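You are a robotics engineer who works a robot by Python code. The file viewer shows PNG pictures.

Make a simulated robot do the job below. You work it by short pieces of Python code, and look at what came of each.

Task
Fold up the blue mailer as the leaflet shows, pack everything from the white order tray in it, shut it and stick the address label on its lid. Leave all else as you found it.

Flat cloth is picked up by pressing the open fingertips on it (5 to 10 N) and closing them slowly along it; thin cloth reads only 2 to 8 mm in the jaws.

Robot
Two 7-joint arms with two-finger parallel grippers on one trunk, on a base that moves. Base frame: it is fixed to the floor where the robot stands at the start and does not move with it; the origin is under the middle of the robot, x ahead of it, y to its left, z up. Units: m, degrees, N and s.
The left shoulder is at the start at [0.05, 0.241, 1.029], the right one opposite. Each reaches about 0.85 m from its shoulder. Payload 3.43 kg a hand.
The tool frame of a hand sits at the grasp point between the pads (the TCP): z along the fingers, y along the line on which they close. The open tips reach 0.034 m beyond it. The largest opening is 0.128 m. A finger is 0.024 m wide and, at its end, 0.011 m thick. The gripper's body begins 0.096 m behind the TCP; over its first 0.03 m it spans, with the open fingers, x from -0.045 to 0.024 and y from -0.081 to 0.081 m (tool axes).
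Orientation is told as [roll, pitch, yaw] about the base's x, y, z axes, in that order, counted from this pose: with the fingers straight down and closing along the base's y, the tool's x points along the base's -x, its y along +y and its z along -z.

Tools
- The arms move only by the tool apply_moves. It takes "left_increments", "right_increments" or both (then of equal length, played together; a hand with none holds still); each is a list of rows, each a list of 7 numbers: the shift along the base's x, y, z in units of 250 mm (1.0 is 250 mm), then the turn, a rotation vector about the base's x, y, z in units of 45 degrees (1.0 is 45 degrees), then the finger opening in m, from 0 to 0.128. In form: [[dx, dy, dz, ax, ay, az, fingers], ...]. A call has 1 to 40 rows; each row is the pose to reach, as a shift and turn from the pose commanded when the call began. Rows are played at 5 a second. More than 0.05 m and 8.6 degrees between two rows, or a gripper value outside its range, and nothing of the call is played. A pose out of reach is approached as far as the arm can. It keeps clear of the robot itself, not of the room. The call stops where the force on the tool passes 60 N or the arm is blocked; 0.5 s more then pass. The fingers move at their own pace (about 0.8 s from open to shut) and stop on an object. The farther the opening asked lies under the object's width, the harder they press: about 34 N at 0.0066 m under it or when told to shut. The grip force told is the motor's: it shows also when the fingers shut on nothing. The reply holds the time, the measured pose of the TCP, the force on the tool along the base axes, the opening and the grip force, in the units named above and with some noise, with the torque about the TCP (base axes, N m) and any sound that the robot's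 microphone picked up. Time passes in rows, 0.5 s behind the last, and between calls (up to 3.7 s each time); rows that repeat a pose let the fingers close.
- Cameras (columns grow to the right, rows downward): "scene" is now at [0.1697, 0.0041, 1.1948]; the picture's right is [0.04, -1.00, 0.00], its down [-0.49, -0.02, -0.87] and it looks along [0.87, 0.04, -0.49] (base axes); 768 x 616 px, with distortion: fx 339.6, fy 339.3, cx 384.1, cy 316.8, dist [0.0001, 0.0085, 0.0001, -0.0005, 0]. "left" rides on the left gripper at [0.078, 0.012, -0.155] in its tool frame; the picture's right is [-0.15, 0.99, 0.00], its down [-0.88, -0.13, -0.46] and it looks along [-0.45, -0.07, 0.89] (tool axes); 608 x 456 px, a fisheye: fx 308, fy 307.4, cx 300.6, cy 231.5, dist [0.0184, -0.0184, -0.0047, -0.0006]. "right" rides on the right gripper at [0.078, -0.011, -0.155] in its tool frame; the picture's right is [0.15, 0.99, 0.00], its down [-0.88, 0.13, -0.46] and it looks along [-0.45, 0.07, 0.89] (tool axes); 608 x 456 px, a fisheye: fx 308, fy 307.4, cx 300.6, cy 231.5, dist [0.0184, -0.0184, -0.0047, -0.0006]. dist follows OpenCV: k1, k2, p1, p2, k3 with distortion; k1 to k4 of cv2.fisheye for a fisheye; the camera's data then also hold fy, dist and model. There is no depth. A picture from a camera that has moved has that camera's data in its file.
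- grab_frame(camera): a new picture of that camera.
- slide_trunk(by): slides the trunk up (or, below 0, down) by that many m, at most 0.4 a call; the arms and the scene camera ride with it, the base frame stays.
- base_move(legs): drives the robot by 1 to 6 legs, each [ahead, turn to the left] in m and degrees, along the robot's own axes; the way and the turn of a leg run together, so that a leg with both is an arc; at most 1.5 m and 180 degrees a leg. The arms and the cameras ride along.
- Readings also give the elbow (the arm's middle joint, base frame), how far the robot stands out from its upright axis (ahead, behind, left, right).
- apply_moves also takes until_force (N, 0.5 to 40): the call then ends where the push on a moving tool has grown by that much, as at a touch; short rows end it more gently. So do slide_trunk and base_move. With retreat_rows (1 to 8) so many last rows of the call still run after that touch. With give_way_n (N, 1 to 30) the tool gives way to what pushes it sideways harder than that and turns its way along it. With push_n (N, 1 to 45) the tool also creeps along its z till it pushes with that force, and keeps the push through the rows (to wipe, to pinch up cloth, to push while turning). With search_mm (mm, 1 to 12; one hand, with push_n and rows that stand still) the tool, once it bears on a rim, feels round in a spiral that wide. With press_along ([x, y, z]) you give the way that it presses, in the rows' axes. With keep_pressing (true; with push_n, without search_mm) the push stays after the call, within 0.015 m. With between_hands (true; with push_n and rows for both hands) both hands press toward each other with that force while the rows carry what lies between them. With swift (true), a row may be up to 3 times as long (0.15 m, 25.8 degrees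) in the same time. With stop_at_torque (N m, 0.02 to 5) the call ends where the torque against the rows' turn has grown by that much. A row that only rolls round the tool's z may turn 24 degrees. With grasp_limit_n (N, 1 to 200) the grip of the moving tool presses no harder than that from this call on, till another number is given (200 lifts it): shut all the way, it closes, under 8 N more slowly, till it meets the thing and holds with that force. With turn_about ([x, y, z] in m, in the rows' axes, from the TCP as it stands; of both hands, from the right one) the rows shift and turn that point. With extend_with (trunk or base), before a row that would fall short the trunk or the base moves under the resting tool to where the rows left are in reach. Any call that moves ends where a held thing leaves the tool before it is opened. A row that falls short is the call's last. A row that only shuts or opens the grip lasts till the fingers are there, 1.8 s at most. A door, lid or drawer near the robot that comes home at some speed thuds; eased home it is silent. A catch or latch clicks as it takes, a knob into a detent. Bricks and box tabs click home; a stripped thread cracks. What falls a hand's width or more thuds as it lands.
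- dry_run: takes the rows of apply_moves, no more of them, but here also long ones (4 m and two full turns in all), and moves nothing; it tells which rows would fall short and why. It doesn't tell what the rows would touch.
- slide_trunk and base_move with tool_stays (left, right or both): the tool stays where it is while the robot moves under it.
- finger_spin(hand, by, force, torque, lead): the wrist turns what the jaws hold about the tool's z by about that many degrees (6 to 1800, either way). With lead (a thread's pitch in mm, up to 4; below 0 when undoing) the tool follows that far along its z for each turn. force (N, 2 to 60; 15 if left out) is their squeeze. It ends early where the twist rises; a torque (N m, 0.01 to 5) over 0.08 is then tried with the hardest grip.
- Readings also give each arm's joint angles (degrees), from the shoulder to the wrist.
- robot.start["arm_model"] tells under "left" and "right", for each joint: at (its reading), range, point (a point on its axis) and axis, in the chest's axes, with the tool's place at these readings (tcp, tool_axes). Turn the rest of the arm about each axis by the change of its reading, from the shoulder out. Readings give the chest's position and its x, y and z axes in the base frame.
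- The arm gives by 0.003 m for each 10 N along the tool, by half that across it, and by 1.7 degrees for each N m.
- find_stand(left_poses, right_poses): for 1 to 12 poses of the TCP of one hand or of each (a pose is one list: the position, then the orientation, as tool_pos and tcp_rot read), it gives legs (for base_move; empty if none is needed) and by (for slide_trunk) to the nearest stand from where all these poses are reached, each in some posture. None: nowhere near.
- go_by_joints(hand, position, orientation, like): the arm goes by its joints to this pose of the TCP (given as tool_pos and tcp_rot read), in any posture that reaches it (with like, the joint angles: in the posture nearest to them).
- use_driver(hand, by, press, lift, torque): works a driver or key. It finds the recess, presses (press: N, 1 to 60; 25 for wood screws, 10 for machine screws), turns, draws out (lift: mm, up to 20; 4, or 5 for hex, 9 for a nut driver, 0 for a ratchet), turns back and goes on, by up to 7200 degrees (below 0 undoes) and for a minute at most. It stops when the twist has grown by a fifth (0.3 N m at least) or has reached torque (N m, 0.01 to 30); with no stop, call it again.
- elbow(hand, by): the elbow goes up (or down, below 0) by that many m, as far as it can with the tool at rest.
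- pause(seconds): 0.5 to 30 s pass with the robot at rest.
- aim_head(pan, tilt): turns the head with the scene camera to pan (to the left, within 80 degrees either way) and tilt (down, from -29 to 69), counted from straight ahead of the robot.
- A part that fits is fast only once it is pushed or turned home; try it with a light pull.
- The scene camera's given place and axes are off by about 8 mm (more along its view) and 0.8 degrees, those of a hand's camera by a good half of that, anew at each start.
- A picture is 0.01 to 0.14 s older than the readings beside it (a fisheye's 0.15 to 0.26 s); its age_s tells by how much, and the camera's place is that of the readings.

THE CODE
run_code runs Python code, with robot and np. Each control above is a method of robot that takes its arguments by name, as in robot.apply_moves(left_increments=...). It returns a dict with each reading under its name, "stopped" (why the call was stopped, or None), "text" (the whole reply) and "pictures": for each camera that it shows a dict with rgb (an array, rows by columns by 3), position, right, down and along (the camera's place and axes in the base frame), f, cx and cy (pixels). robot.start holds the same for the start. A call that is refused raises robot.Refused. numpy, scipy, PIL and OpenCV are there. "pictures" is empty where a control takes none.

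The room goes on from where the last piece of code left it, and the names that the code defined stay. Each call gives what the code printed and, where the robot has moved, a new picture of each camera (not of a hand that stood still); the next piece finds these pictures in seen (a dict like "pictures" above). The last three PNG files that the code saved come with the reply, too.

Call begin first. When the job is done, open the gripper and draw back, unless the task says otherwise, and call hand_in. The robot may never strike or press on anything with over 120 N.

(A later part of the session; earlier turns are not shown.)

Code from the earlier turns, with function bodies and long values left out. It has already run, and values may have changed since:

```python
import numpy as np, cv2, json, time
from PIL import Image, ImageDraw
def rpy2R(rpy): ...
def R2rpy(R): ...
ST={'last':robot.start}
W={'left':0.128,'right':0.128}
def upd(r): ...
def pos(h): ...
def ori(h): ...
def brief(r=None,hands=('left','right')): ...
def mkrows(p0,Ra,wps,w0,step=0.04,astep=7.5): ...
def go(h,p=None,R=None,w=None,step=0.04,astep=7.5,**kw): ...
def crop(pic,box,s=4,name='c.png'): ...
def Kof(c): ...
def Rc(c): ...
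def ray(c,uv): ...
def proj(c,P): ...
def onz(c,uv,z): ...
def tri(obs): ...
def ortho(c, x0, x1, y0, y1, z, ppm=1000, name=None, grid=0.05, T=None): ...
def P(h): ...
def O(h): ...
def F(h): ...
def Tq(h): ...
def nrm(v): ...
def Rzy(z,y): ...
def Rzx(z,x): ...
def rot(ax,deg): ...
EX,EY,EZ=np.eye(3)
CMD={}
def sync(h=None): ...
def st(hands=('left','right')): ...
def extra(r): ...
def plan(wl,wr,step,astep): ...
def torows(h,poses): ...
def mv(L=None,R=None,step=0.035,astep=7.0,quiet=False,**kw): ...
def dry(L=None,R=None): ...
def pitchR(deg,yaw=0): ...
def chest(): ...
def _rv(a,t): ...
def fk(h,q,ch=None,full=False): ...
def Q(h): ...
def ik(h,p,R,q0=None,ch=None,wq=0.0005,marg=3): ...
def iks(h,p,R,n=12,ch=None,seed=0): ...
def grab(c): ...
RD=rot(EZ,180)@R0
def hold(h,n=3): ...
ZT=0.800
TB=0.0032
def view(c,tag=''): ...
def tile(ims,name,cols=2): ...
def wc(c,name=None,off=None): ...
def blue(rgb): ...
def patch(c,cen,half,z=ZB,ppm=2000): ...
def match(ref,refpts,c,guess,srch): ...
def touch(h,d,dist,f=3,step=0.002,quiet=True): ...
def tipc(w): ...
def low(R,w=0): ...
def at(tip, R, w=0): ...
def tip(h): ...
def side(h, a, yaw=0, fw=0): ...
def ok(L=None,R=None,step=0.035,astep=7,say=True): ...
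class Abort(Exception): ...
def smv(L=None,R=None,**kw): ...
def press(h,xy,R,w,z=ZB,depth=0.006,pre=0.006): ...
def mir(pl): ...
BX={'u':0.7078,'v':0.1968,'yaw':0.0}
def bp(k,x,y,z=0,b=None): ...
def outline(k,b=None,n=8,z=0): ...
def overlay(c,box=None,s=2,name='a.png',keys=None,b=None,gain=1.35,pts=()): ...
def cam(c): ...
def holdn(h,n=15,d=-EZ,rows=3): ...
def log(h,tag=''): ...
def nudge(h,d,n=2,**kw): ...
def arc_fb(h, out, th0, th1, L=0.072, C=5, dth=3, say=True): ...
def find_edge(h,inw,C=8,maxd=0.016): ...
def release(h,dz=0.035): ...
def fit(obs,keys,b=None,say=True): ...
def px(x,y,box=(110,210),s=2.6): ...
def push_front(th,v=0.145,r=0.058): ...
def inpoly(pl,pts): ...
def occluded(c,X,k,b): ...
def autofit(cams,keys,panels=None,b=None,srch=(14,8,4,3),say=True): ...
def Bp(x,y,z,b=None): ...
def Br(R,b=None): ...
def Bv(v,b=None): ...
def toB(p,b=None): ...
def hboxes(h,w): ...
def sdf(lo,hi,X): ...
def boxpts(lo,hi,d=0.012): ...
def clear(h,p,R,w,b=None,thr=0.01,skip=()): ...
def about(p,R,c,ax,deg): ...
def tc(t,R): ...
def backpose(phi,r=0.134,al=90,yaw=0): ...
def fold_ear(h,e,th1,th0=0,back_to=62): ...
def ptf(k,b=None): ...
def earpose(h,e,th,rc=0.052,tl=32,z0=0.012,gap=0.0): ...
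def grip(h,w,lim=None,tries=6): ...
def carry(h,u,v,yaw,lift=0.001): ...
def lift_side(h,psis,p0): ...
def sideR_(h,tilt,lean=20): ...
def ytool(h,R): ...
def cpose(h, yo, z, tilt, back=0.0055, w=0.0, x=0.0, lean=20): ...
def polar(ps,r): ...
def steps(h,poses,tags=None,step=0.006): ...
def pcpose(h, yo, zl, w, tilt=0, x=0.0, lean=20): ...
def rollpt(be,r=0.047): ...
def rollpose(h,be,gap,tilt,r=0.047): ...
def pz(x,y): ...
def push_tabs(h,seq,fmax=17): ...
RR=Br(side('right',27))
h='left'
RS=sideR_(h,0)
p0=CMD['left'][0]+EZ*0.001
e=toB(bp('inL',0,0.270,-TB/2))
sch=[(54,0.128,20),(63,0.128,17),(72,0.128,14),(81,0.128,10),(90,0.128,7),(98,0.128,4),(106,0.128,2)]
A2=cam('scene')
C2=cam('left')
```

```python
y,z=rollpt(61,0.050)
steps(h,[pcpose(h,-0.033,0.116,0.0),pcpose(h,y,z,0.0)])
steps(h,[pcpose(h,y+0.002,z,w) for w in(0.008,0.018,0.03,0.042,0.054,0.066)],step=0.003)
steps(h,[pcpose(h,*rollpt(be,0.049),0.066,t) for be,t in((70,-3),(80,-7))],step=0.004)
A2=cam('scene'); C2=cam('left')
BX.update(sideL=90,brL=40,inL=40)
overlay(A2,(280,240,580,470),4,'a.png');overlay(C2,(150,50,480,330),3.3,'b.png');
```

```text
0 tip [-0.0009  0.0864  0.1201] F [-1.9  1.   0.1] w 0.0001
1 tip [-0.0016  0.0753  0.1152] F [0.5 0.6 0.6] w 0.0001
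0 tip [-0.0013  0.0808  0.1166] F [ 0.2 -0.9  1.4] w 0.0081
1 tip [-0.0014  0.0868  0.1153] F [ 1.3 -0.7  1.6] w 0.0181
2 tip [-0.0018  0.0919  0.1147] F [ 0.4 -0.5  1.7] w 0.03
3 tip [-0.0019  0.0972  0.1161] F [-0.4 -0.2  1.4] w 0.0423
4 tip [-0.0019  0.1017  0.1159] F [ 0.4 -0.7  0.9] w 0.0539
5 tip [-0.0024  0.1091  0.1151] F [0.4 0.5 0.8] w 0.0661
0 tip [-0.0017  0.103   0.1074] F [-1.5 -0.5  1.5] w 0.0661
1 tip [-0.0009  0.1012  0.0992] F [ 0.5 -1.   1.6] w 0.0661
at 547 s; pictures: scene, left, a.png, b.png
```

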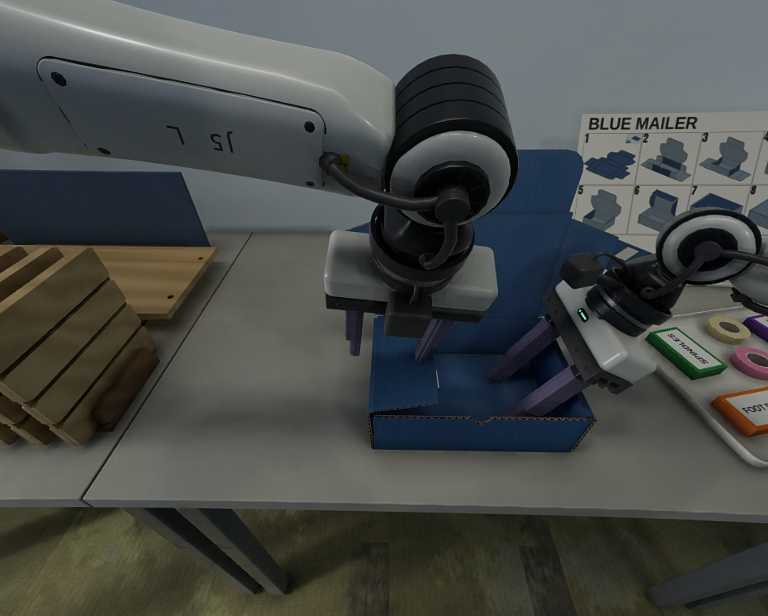

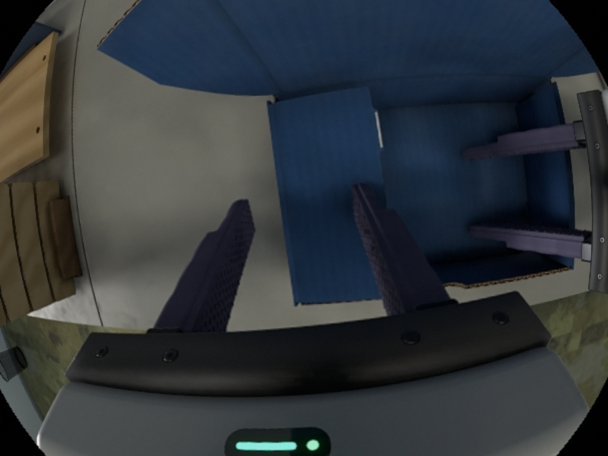

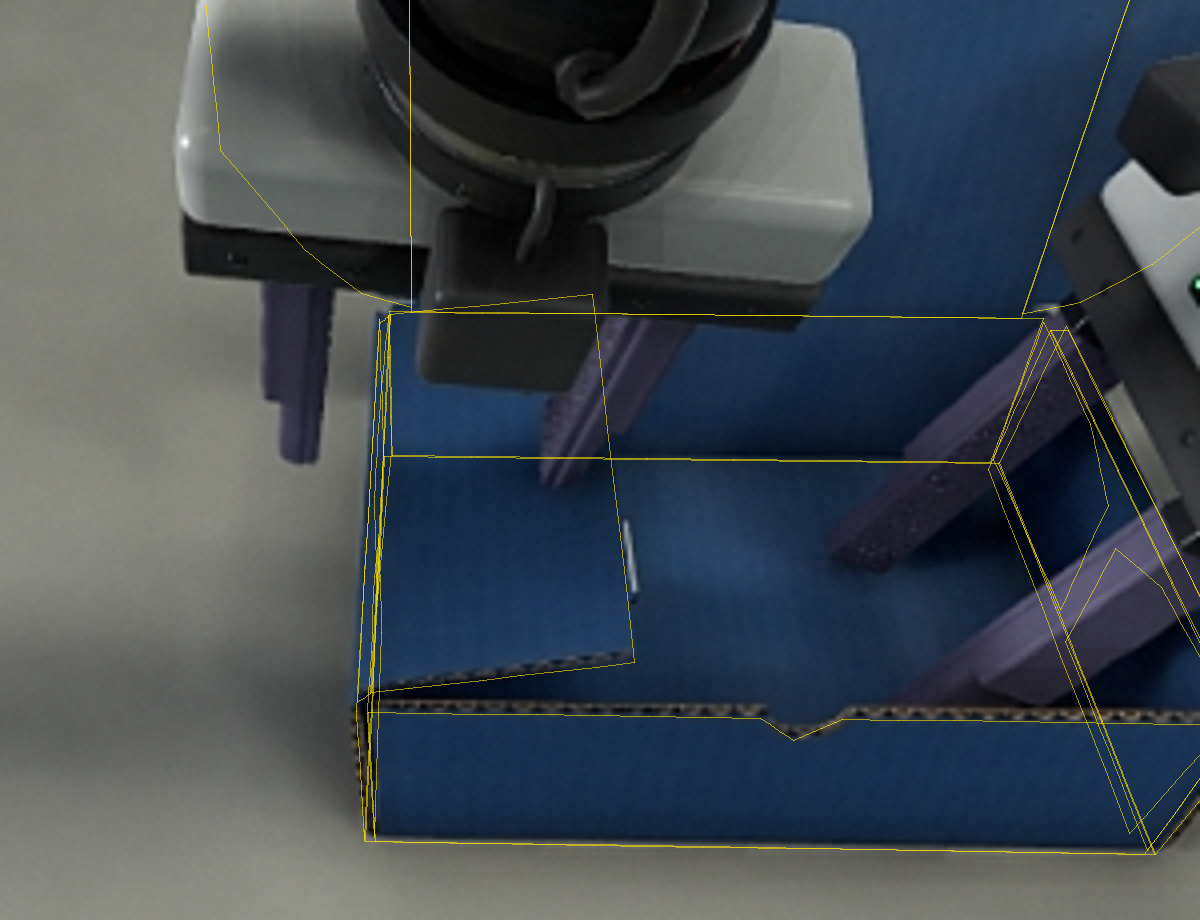

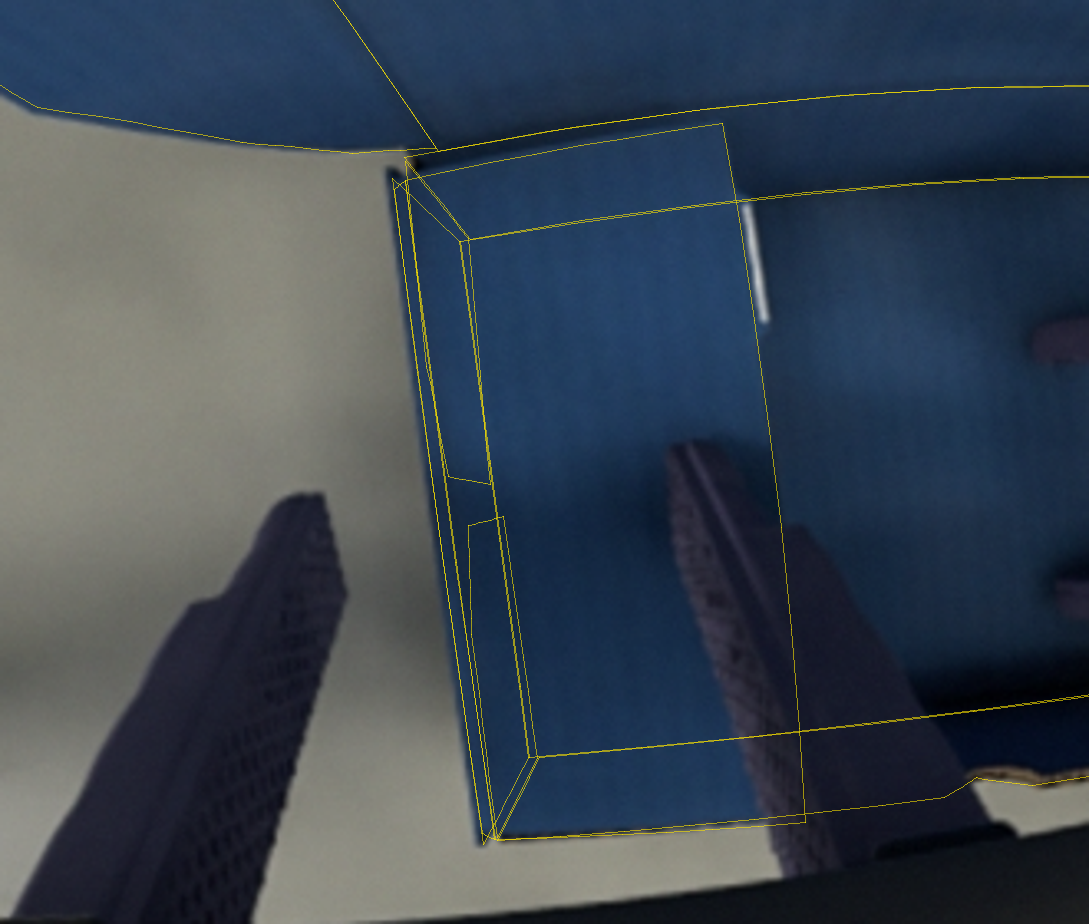

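```python
def gsteps(h,poses,tags=None,step=0.003,fmax=7):
    for i,q in enumerate(poses):
        steps(h,[q],[tags[i] if tags else i],step)
        if np.linalg.norm(F(h))>fmax: print('force high, stop'); return False
    return True
if gsteps(h,[pcpose(h,*rollpt(87,0.049),0.066,-8),pcpose(h,*rollpt(93,0.049),0.066,-8),pcpose(h,*rollpt(97,0.049),0.066,-8),rollpose(h,103,0.005,-7,0.049),rollpose(h,112,0.002,-5,0.049)]):
    sch=[(122,0.0015,-3,0.049),(132,0.0015,-1,0.050),(142,0.002,0,0.053),(150,0.002,0,0.057),(156,0.003,0,0.061)]
    gsteps(h,[rollpose(h,*s) for s in sch],sch)
C2=cam('left'); overlay(C2,(150,20,450,330),3.5,'b.png',keys=[]); print(rollpt(156,0.061),W)
```

```text
0 tip [-0.0024  0.0992  0.0919] F [ 1.  -1.4  1.5] w 0.0661
1 tip [-0.0009  0.0982  0.0866] F [ 0.5 -0.3  1.7] w 0.0661
2 tip [-0.0016  0.0976  0.0837] F [ 1.6 -0.6  1.1] w 0.0661
3 tip [-0.0018  0.0963  0.0761] F [ 0.7 -0.3  1.9] w 0.0591
4 tip [-0.0015  0.0941  0.0677] F [0.2 0.6 2.5] w 0.055
(122, 0.0015, -3, 0.049) tip [-0.0022  0.0965  0.0583] F [-0.8 -0.2  2.3] w 0.0511
(132, 0.0015, -1, 0.05) tip [-0.0017  0.0995  0.049 ] F [-0.7 -0.4  1.7] w 0.0473
(142, 0.002, 0, 0.053) tip [-0.0015  0.1019  0.0405] F [-1.2 -1.7  2.4] w 0.0433
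(150, 0.002, 0, 0.057) tip [-0.0017  0.1016  0.0319] F [ 0.9 -1.2  2.4] w 0.0394
(156, 0.003, 0, 0.061) tip [-0.0015  0.1045  0.025 ] F [-0.1 -1.9  0.7] w 0.0369
[-0.0321  0.0208] {'left': np.float64(0.0367), 'right': 0.06}
at 558 s; pictures: scene, left, b.png
```

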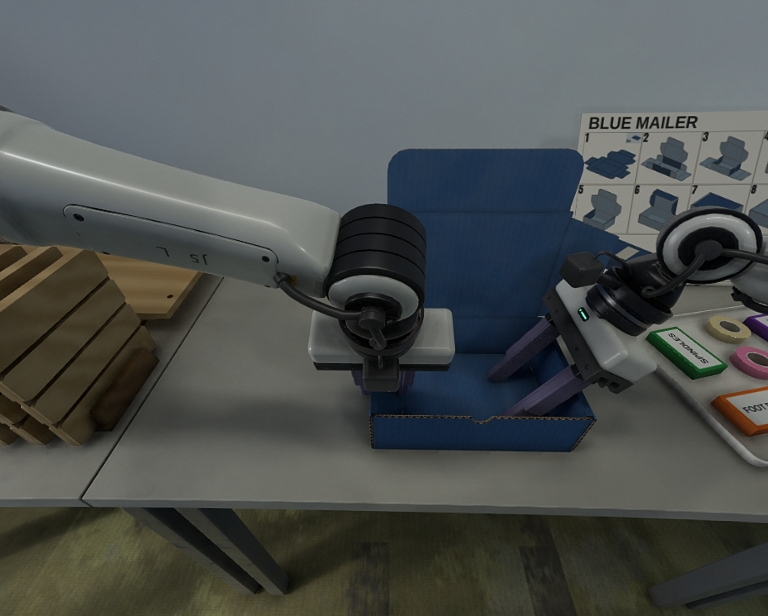

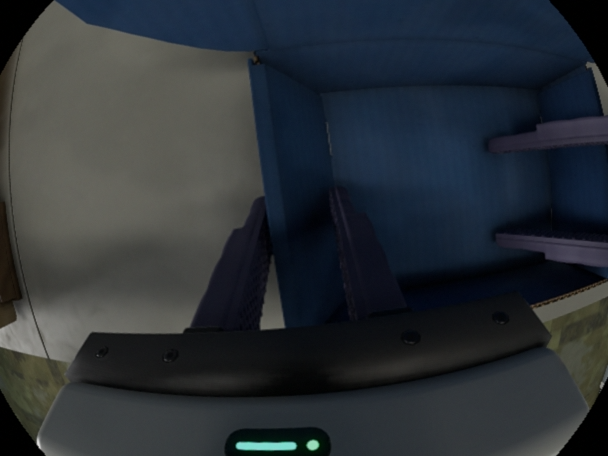

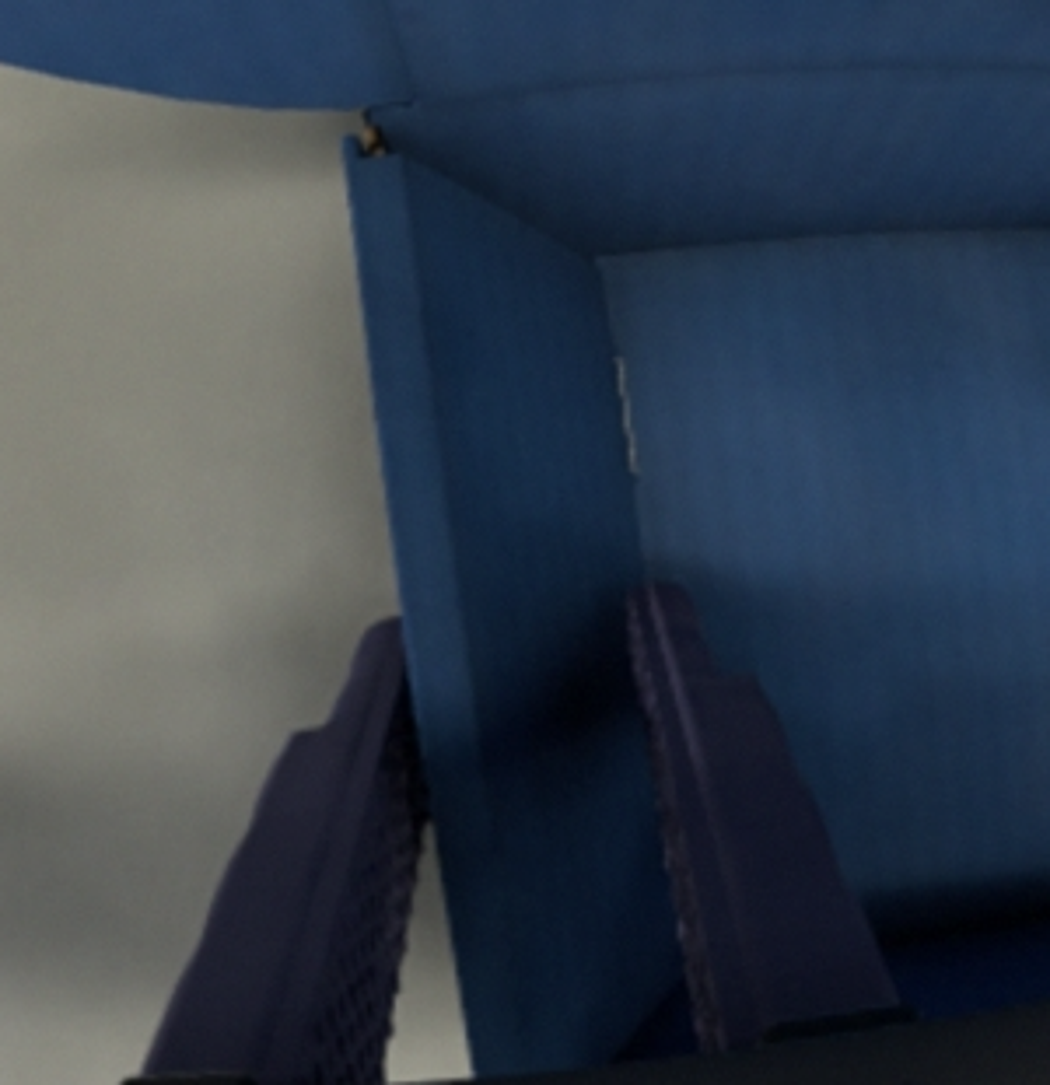

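```python
push_tabs(h,[(-0.028,0.018,0.033),(-0.024,0.0172,0.029),(-0.020,0.0178,0.025),(-0.016,0.0188,0.021),(-0.012,0.0198,0.017),(-0.008,0.0205,0.013),(-0.0048,0.0205,0.008),(-0.0048,0.018,0.008),(-0.0048,0.016,0.008)],fmax=14)
C2=cam('left'); overlay(C2,(150,20,450,330),3.5,'b.png',keys=[]);
```

```text
(-0.028, 0.018, 0.033) tip [-0.0019  0.1064  0.0229] F [ 0.4 -1.1  0.9] w 0.0326
   grip 0.8 T [-0.09  0.    0.  ]
(-0.024, 0.0172, 0.029) tip [-0.0017  0.1061  0.0229] F [-1.  -5.2  2.4] w 0.0301
   grip 2.6 T [-0.22  0.12 -0.05]
(-0.02, 0.0178, 0.025) tip [-0.0022  0.107   0.0225] F [ 0.8 -7.8  1.1] w 0.0264
   grip 8.6 T [-0.44  0.07  0.03]
(-0.016, 0.0188, 0.021) tip [-0.0029  0.1099  0.0233] F [-0.9 -8.6  0.9] w 0.0238
   grip 13.1 T [-0.54  0.06  0.1 ]
(-0.012, 0.0198, 0.017) tip [-0.0023  0.1124  0.0241] F [ 1.7 -7.9 -0.6] w 0.019
   grip 8.5 T [-0.36 -0.02  0.1 ]
(-0.008, 0.0205, 0.013) tip [-0.0015  0.1154  0.0242] F [ 1.  -7.2  0.8] w 0.0142
   grip 7.5 T [-0.35  0.04  0.08]
(-0.0048, 0.0205, 0.008) tip [-0.0023  0.1176  0.0251] F [ 1.4 -5.4 -0.5] w 0.009
   grip 15.6 T [0.03 0.02 0.02]
(-0.0048, 0.018, 0.008) tip [-0.0024  0.1177  0.025 ] F [ 1.  -2.9  4.9] w 0.009
   grip 15.4 T [0.03 0.05 0.  ]
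(-0.0048, 0.016, 0.008) tip [-0.0024  0.1177  0.025 ] F [-0.2 -0.2  9.5] w 0.009
   grip 15.7 T [-0.01  0.14 -0.03]
at 567 s; pictures: scene, left, b.png
```

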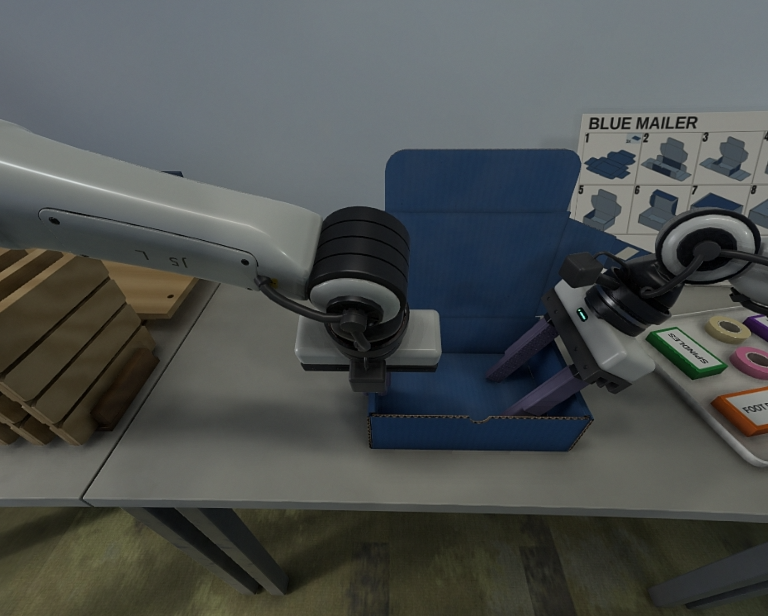

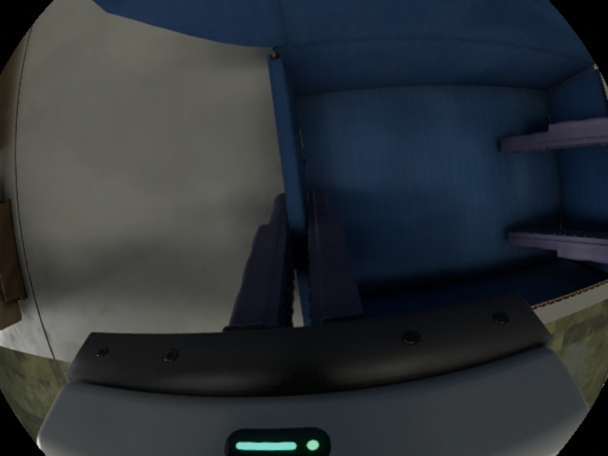

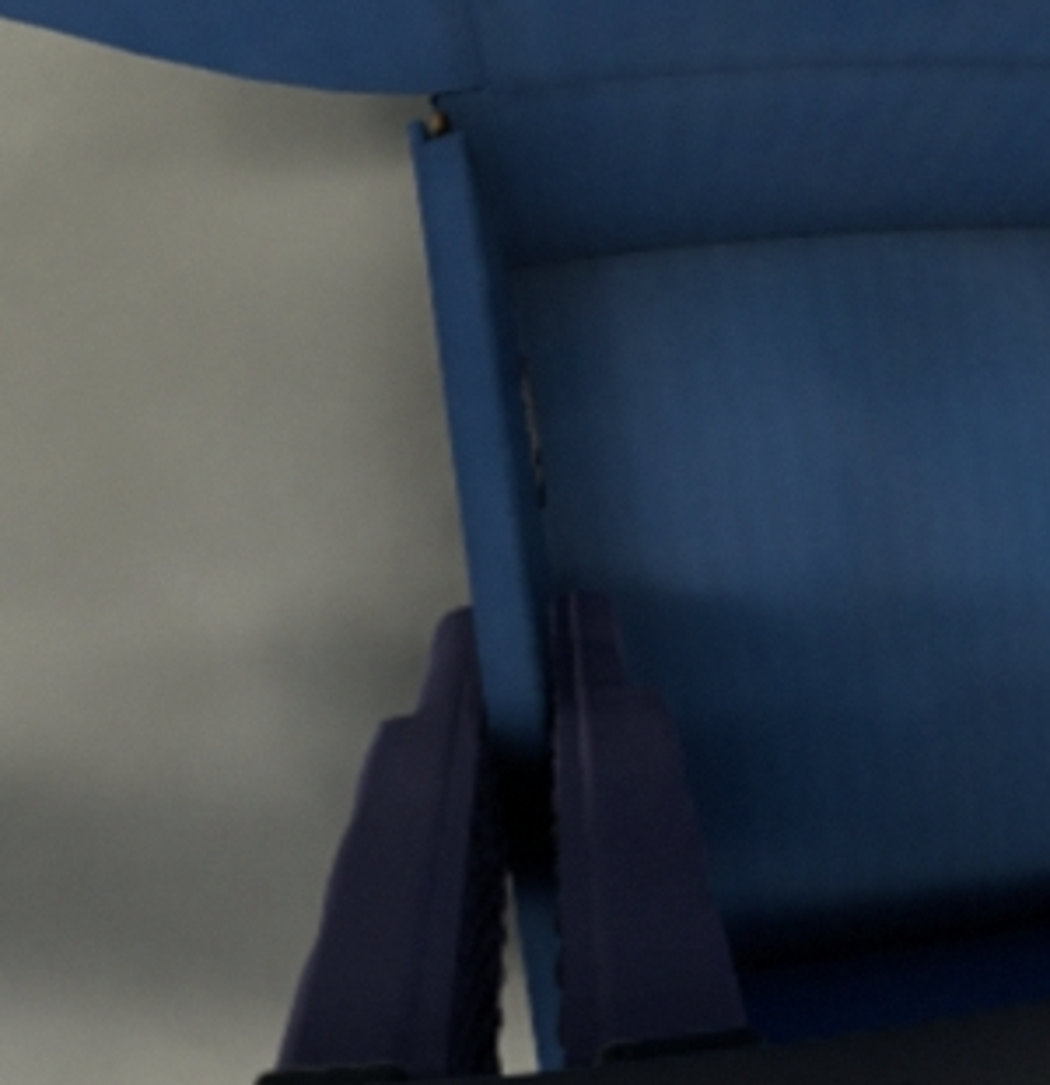

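```python
push_tabs(h,[(-0.0062,0.019,0.0112),(-0.0062,0.017,0.0112),(-0.0052,0.015,0.0112),(-0.0052,0.013,0.0112)],fmax=12)
C2=cam('left'); overlay(C2,(150,20,450,330),3.5,'b.png',keys=[]);
```

```text
(-0.0062, 0.019, 0.0112) tip [-0.0009  0.1188  0.0214] F [ 0.7 -3.2 -1.9] w 0.0113
  >> heard: click, click
   grip 1.5 T [ 0.04 -0.02  0.04]
at 568 s; pictures: scene, b.png
```

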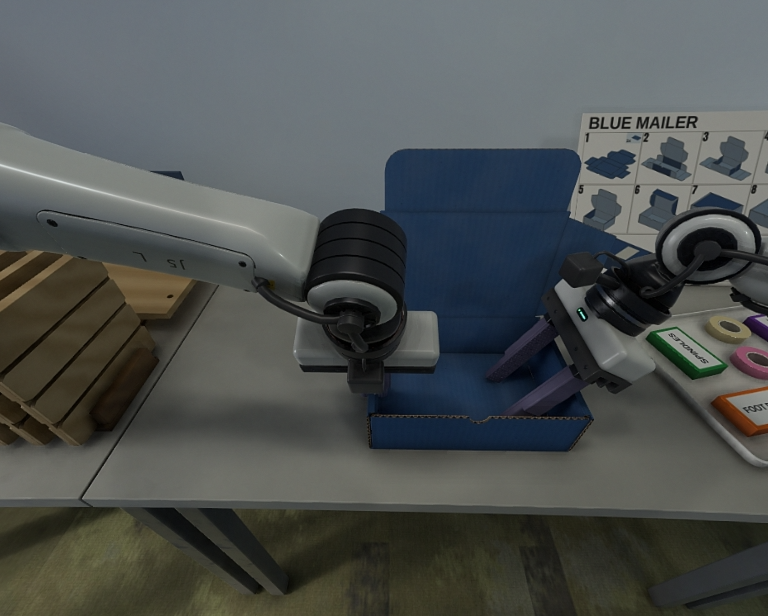

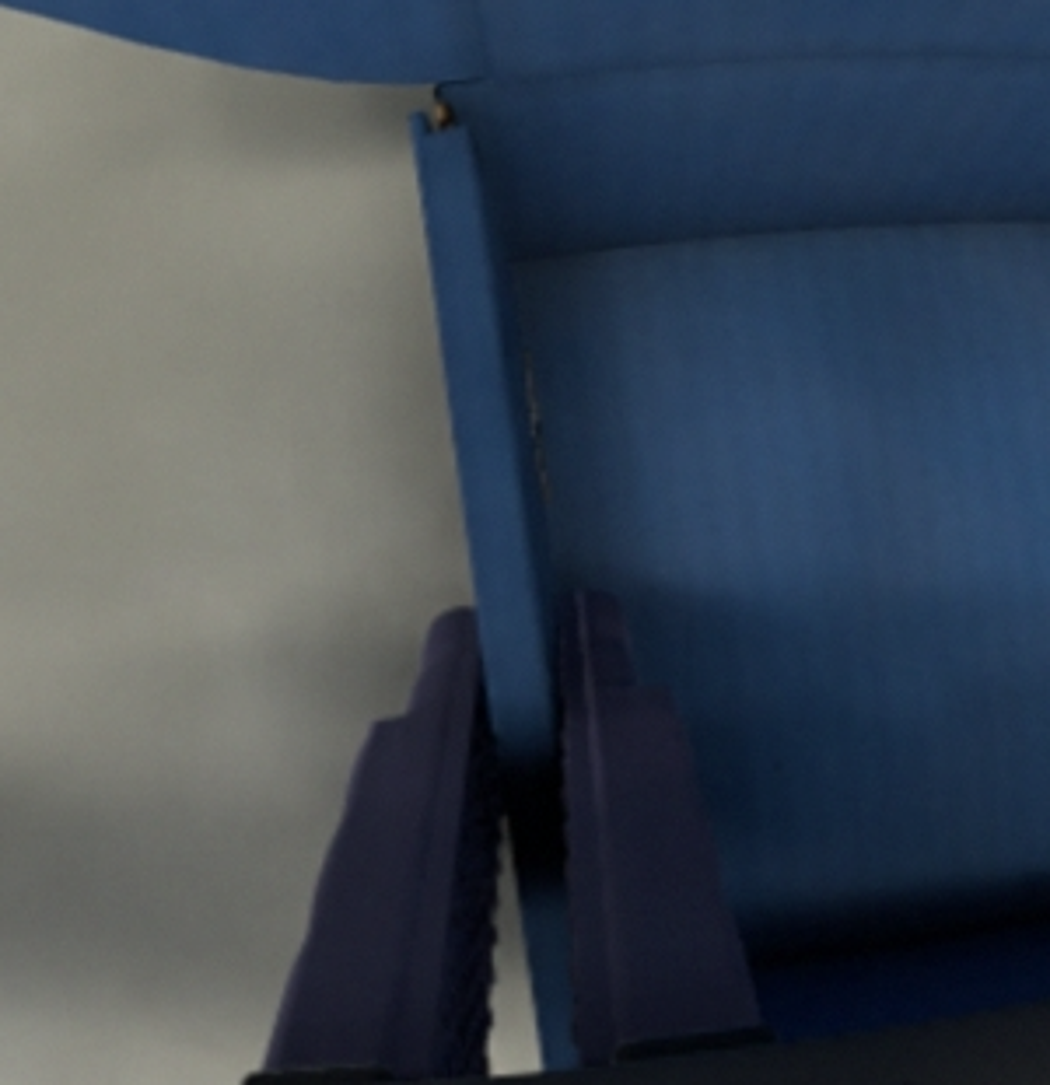

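```python
grip('left',0.032)
smv(L=[(CMD['left'][0]+[-0.025,0,0.075],),(at((0.62,0.30,0.93),RD),RD,0.06)],quiet=True)
release('right',0.05)
smv(R=[(at(Bp(-0.015,-0.085,0.11),RR),),(at((0.63,-0.22,0.93),RD),RD,0.128)],quiet=True)
BX.update(sideL=90,brL=90,inL=90,beL=90,feL=90)
TV=[]
for p,R in [((0.66,-0.33,0.94),RD),((0.62,-0.45,0.94),RD),((0.70,-0.38,0.93),rot(EY,-25)@RD)]:
    smv(R=[(p,R)],quiet=True); TV.append(wc(view('right')))
A2=cam('scene'); C2=cam('left')
autofit([A2,C2],['u','v','yaw','back','lid','front','sideL','sideR'])
tile([ortho(c,0.52,0.87,-0.62,-0.2,0.822,2000,None,0.05) for c in TV[:2]],'a.png')
tile(TV,'b.png',2)
```

```text
left width 0.0327 grip 0.0
released right [ 0.6665 -0.0032  0.8457] [ 0.  -1.1 -0.9]
{'u': 0.6769, 'v': 0.05, 'yaw': 0.2, 'back': 85.1, 'lid': 0.5, 'front': 91.0, 'sideL': 90.7, 'sideR': 88.9} med 0.15 {'front': 87, 'lid': 2, 'tuck': 58, 'sideL': 42, 'wingL': 38, 'sideR': 19, 'wingR': 31, 'feL': 14, 'beL': 15, 'beR': 1, 'inR': 3}
at 581 s; pictures: scene, right, left, a.png, b.png
```

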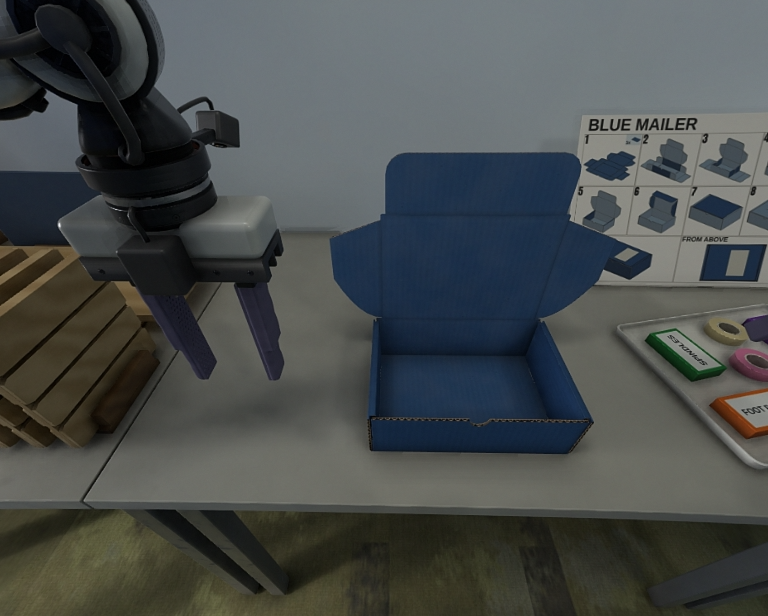

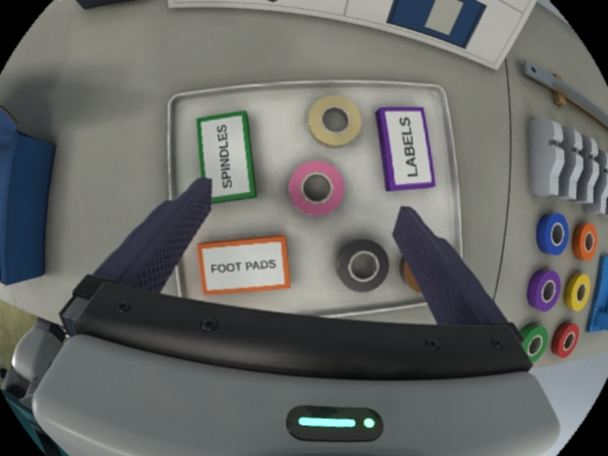

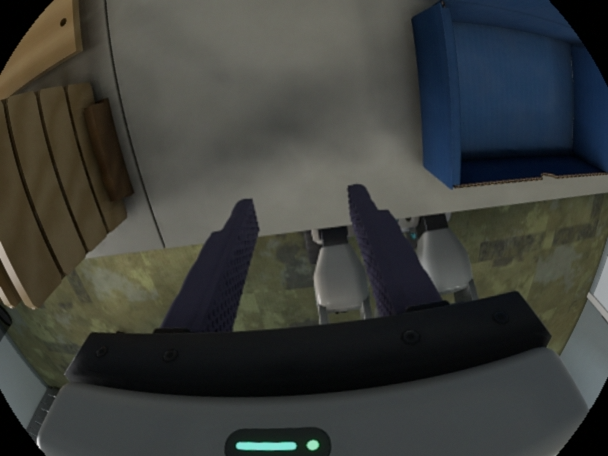

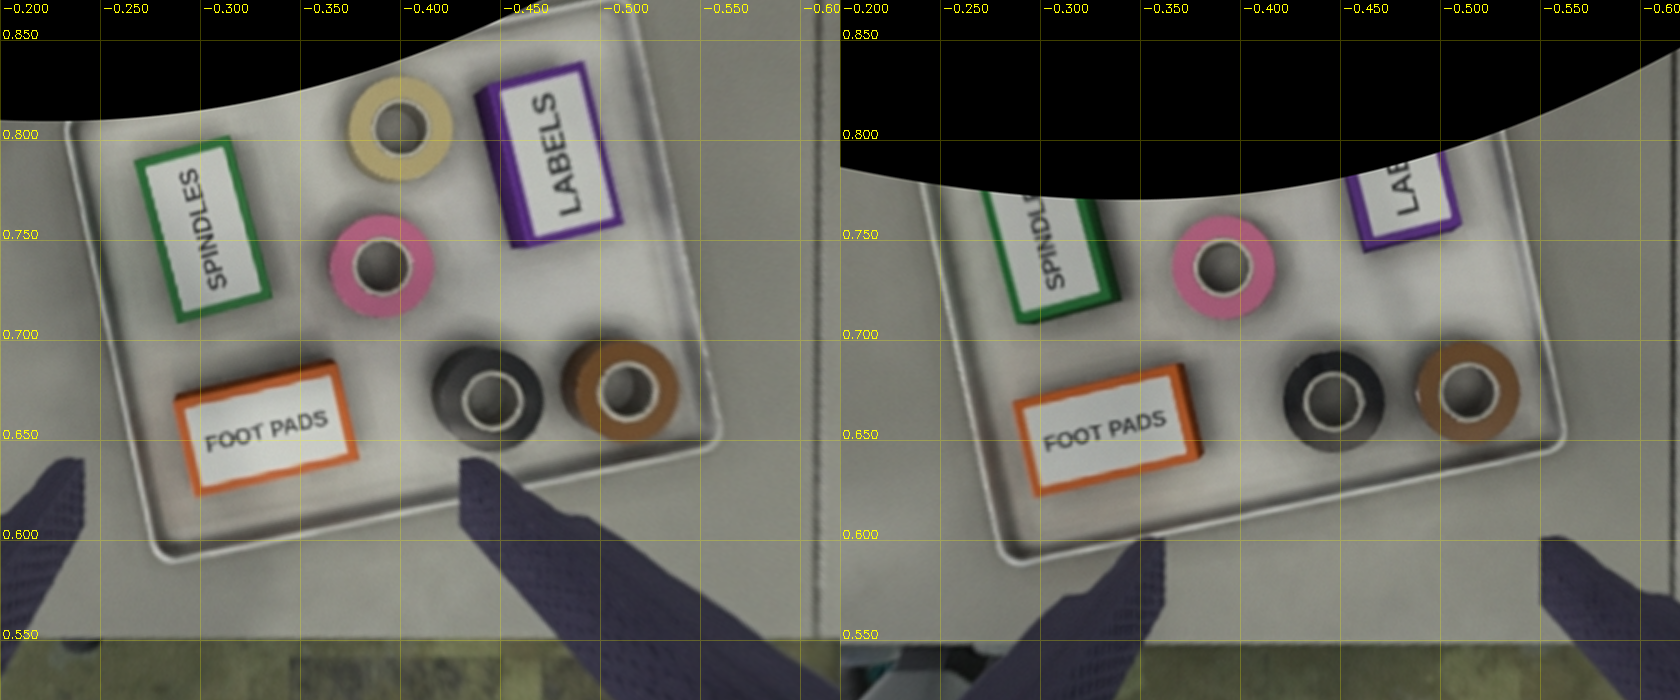

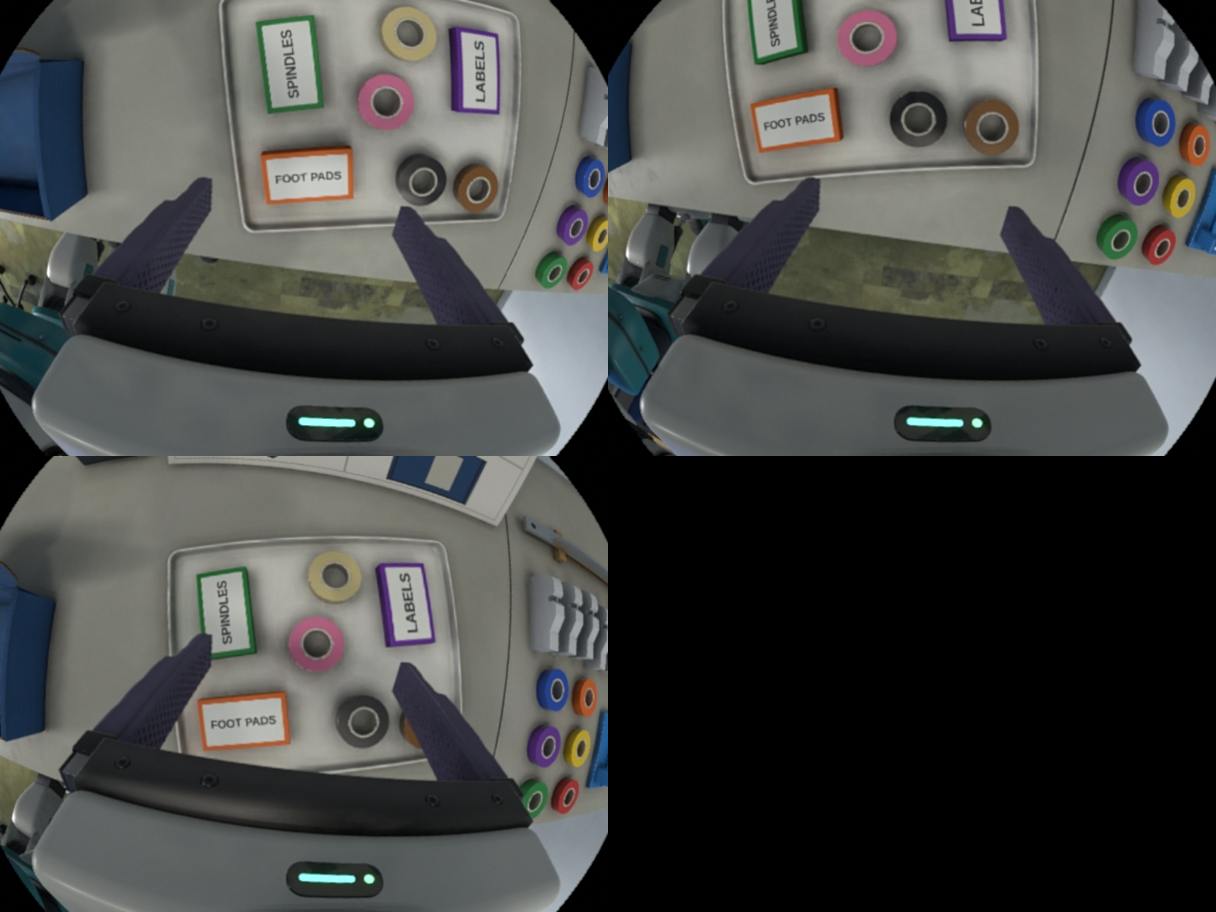

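```python
BX.update(sideL=90,sideR=90)
IT={'orange':(0.655,-0.3335,12.7,0.083),'green':(0.7555,-0.3018,14.6-90,0.083),'purple':(0.7925,-0.4776,14.1-90,0.083),'pink':(0.7365,-0.3915,0,0.052),'yellow':(0.806,-0.400,-15,0.052),'black':(0.6695,-0.4465,38,0.052),'brown':(0.6745,-0.514,0,0.052)}
LEAN=24
def Ri(yaw): return rot(EZ,yaw)@rot(EY,-LEAN)@RD
def ipose(u,v,yaw,zl): 
    R=Ri(yaw); f=rot(EZ,yaw)@EX; return (at(np.array([u,v,zl])+f*0.004,R),R)
sync('right'); grip('right',0.0,200)
smv(R=[ipose(0.722,-0.47,0,0.86),ipose(0.722,-0.47,0,0.815)],quiet=True)
r=touch('right',-EZ,0.016); print('tray floor',P('right')[2]+low(O('right')),r['stopped'] is not None)
ZF=P('right')[2]+low(O('right'))
smv(R=[ipose(0.722,-0.47,0,0.86)],quiet=True)
u,v,yw,wd=IT['orange']
smv(R=[ipose(u,v,yw,0.86)+(0.097,)],quiet=True); grip('right',0.097)
def showgrasp(name,zl=0.806,w=None,nm='b.png'):
    u,v,yw,wd=IT[name]; c=wc(view('right')); p,R=ipose(u,v,yw,zl); w=w or W['right']
    im=ortho(c,u-0.08,u+0.08,v-0.1,v+0.1,0.822,4000,None,0.02)
    for s in(-1,1):
        q=np.array([(x,s*y,0.034-0.008) for x,y in((-.012,w/2),(.012,w/2),(.012,w/2+.011),(-.012,w/2+.011))])@R.T+p
        cv2.polylines(im,[np.int32(np.c_[(v+0.1-q[:,1])*4000,(u+0.08-q[:,0])*4000])],True,(255,0,0),1)
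    cv2.circle(im,(400,320),3,(255,0,0),-1)
    Image.fromarray(im).save(nm)
showgrasp('orange')
```

```text
right width 0.0001 grip 23.8
tray floor 0.803839309776364 True
right width 0.0977 grip 0.0
at 590 s; pictures: scene, right, b.png
```

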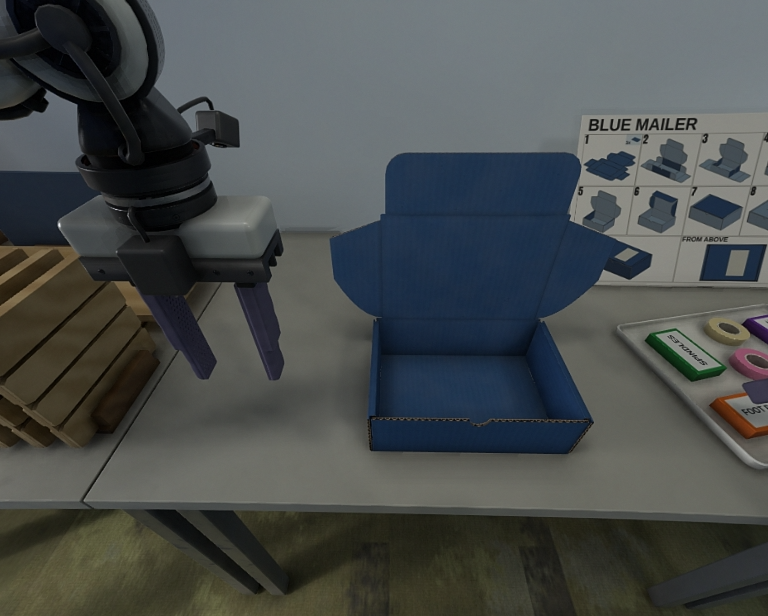

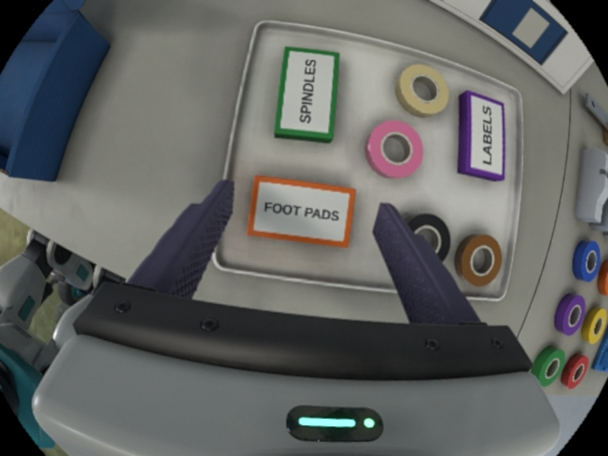

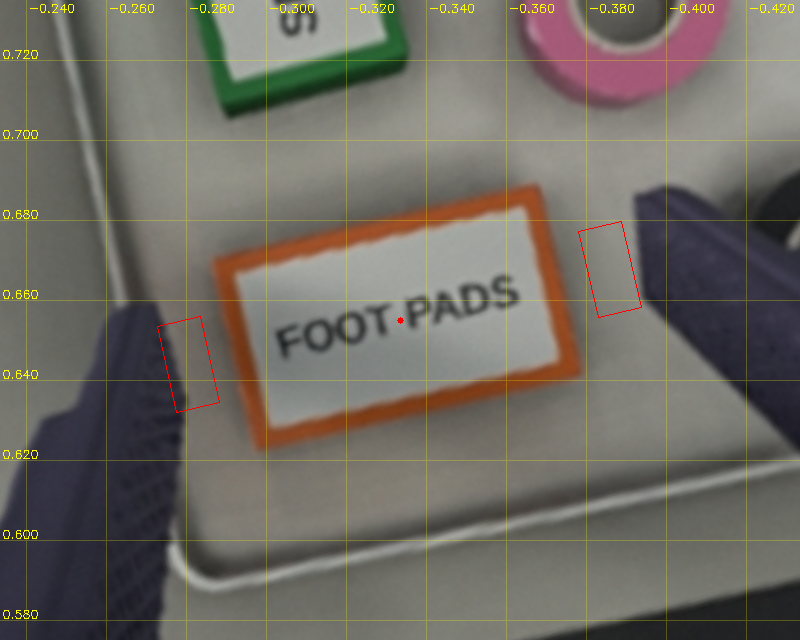

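```python
ZL=0.806
def pick(name,zl=ZL,lim=12):
    u,v,yw,wd=IT[name]
    smv(R=[ipose(u,v,yw,0.83),(None,)],step=0.015,quiet=True)
    r=mv(R=[ipose(u,v,yw,zl)],step=0.005,until_force=5,quiet=True)
    if r['stopped']: st(['right']); raise Abort('touched on the way down')
    w=grip('right',0.0,lim,tries=10)
    if abs(w-wd)>0.006: raise Abort('odd width')
    smv(R=[ipose(u,v,yw,0.83),ipose(u,v,yw,0.90)],step=0.015,quiet=True)
    print('lifted',name,'w',ST['last']['right_width'],np.round(F('right'),1))
def place(name,x,y,zb,zl=ZL):
    # zb: height above the table of the surface that takes the item
    wd=IT[name][3]; yw=BX['yaw']; dz=zl-ZF
    def ps(x,y,z): q=Bp(x,y,0); return ipose(q[0],q[1],yw,ZT+z+dz)
    smv(R=[ipose(0.66,-0.25,yw,0.905),ps(min(x,-0.01),y,0.10),ps(x,y,0.09)],step=0.03,quiet=True)
    bad=clear('right',*ps(x,y,zb),wd+0.007,thr=0.003,skip=('base','table')); print('clear',bad)
    smv(R=[ps(x,y,zb+0.012),(None,)],step=0.012,quiet=True)
    r=mv(R=[ps(x,y,zb-0.006)],step=0.002,until_force=3,quiet=True); extra(r)
    print('set down at',round(P('right')[2]+low(O('right'))-dz-ZT,4),'expected',zb)
    if abs(P('right')[2]+low(O('right'))-dz-ZT-zb)>0.004: raise Abort('odd height')
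    grip('right',round(ST['last']['right_width']+0.008,4),200)
    smv(R=[(CMD['right'][0]+EZ*0.03,),ps(min(x,0.0),y,0.10)],step=0.015,quiet=True)
pick('orange'); place('orange',0.042,0.034,TB)
```

```text
right width 0.0842 grip 9.9
lifted orange w 0.0842 [-0.5  0.3 -0.5]
clear []
  >> stopped in row 8 (right hand): the force on the tool changed by as much as was asked; the commanded pose now lies on the row's line, as far along as the tool got
set down at 0.0026 expected 0.0032
right width 0.0918 grip 0.1
at 607 s; pictures: scene, right
```

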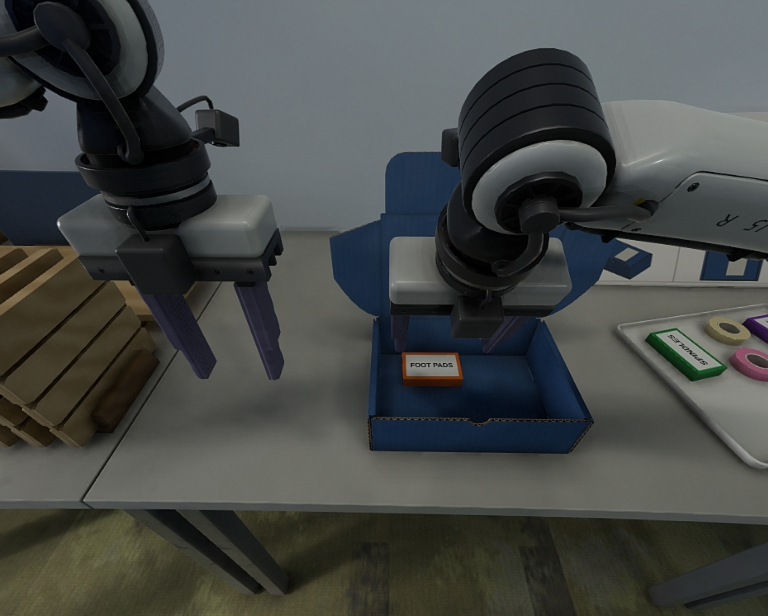

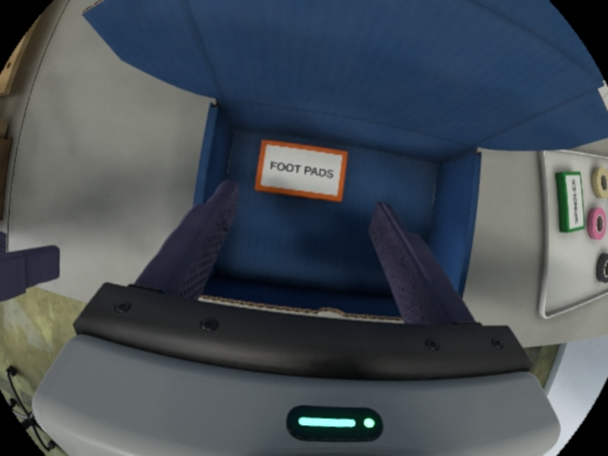

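```python
def approach(name,w):
    u,v,yw,wd=IT[name]
    print([clear('right',*ipose(u,v,yw,z),w,skip=('tray','table')) for z in(0.9,0.86,0.806)])
    smv(R=[ipose(0.66,-0.27,0,0.905)+(w,),ipose(0.69,-0.33,yw/2,0.90),ipose(u,v,yw,0.88),ipose(u,v,yw,0.86)],step=0.03,quiet=True); grip('right',w,200)
    showgrasp(name)
approach('green',0.097)
```

```text
[[], [], []]
right width 0.0968 grip 0.1
at 614 s; pictures: scene, right, b.png
```

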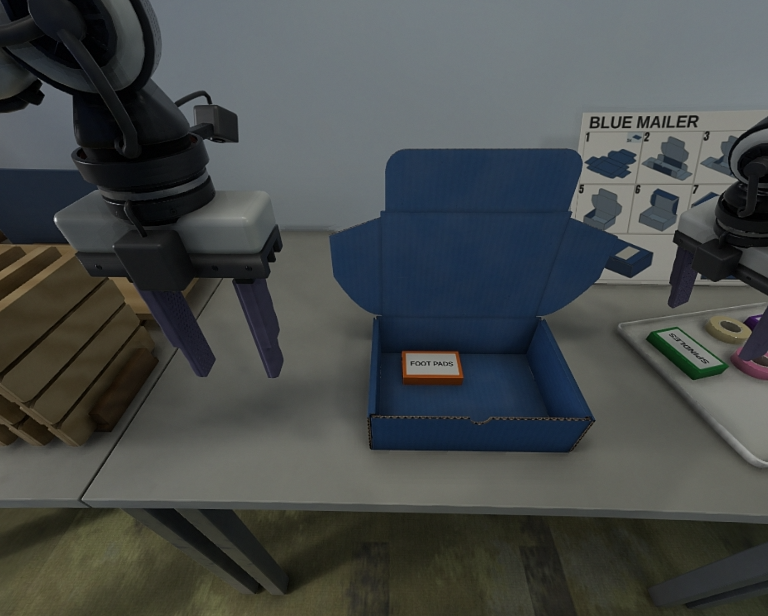

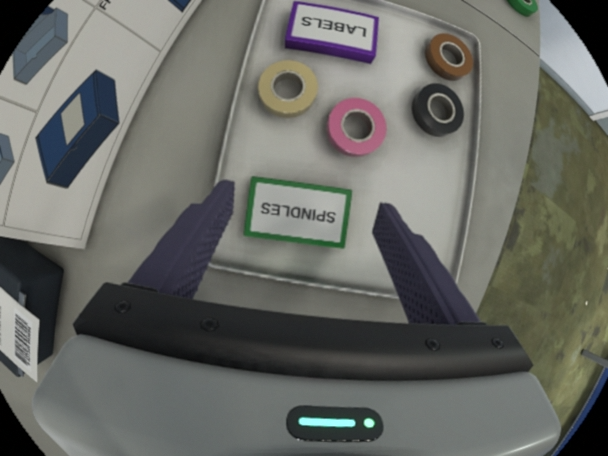

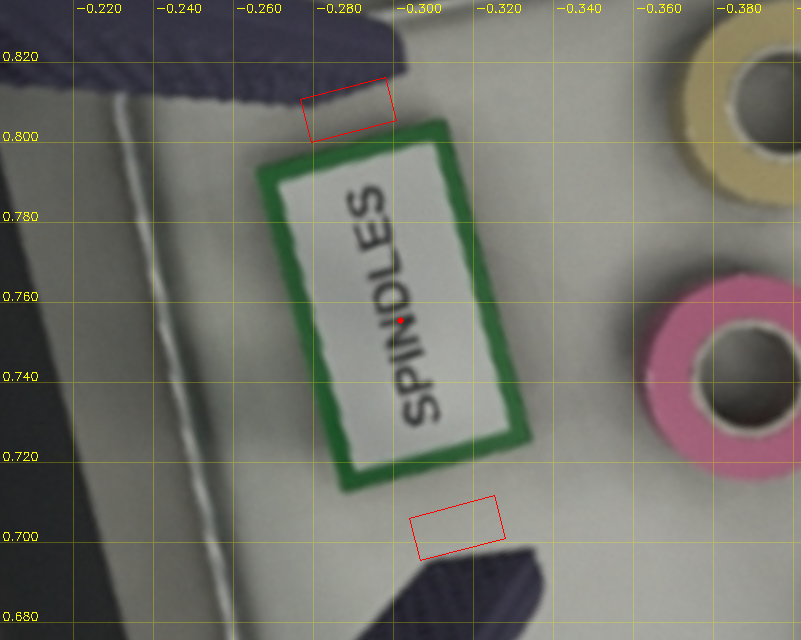

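```python
IT['green']=(0.7585,-0.3008,14.6-90,0.084)
pick('green'); smv(R=[ipose(0.69,-0.33,-35,0.90)],quiet=True); place('green',-0.014,0.034,TB)
approach('purple',0.097)
```

```text
right width 0.0836 grip 9.8
lifted green w 0.0836 [0.3 0.6 0.3]
clear []
  >> stopped in row 8 (right hand): the force on the tool changed by as much as was asked; the commanded pose now lies on the row's line, as far along as the tool got
set down at 0.005 expected 0.0032
right width 0.0916 grip 0.1
[[], [], []]
right width 0.0968 grip 0.1
at 639 s; pictures: scene, right, b.png
```

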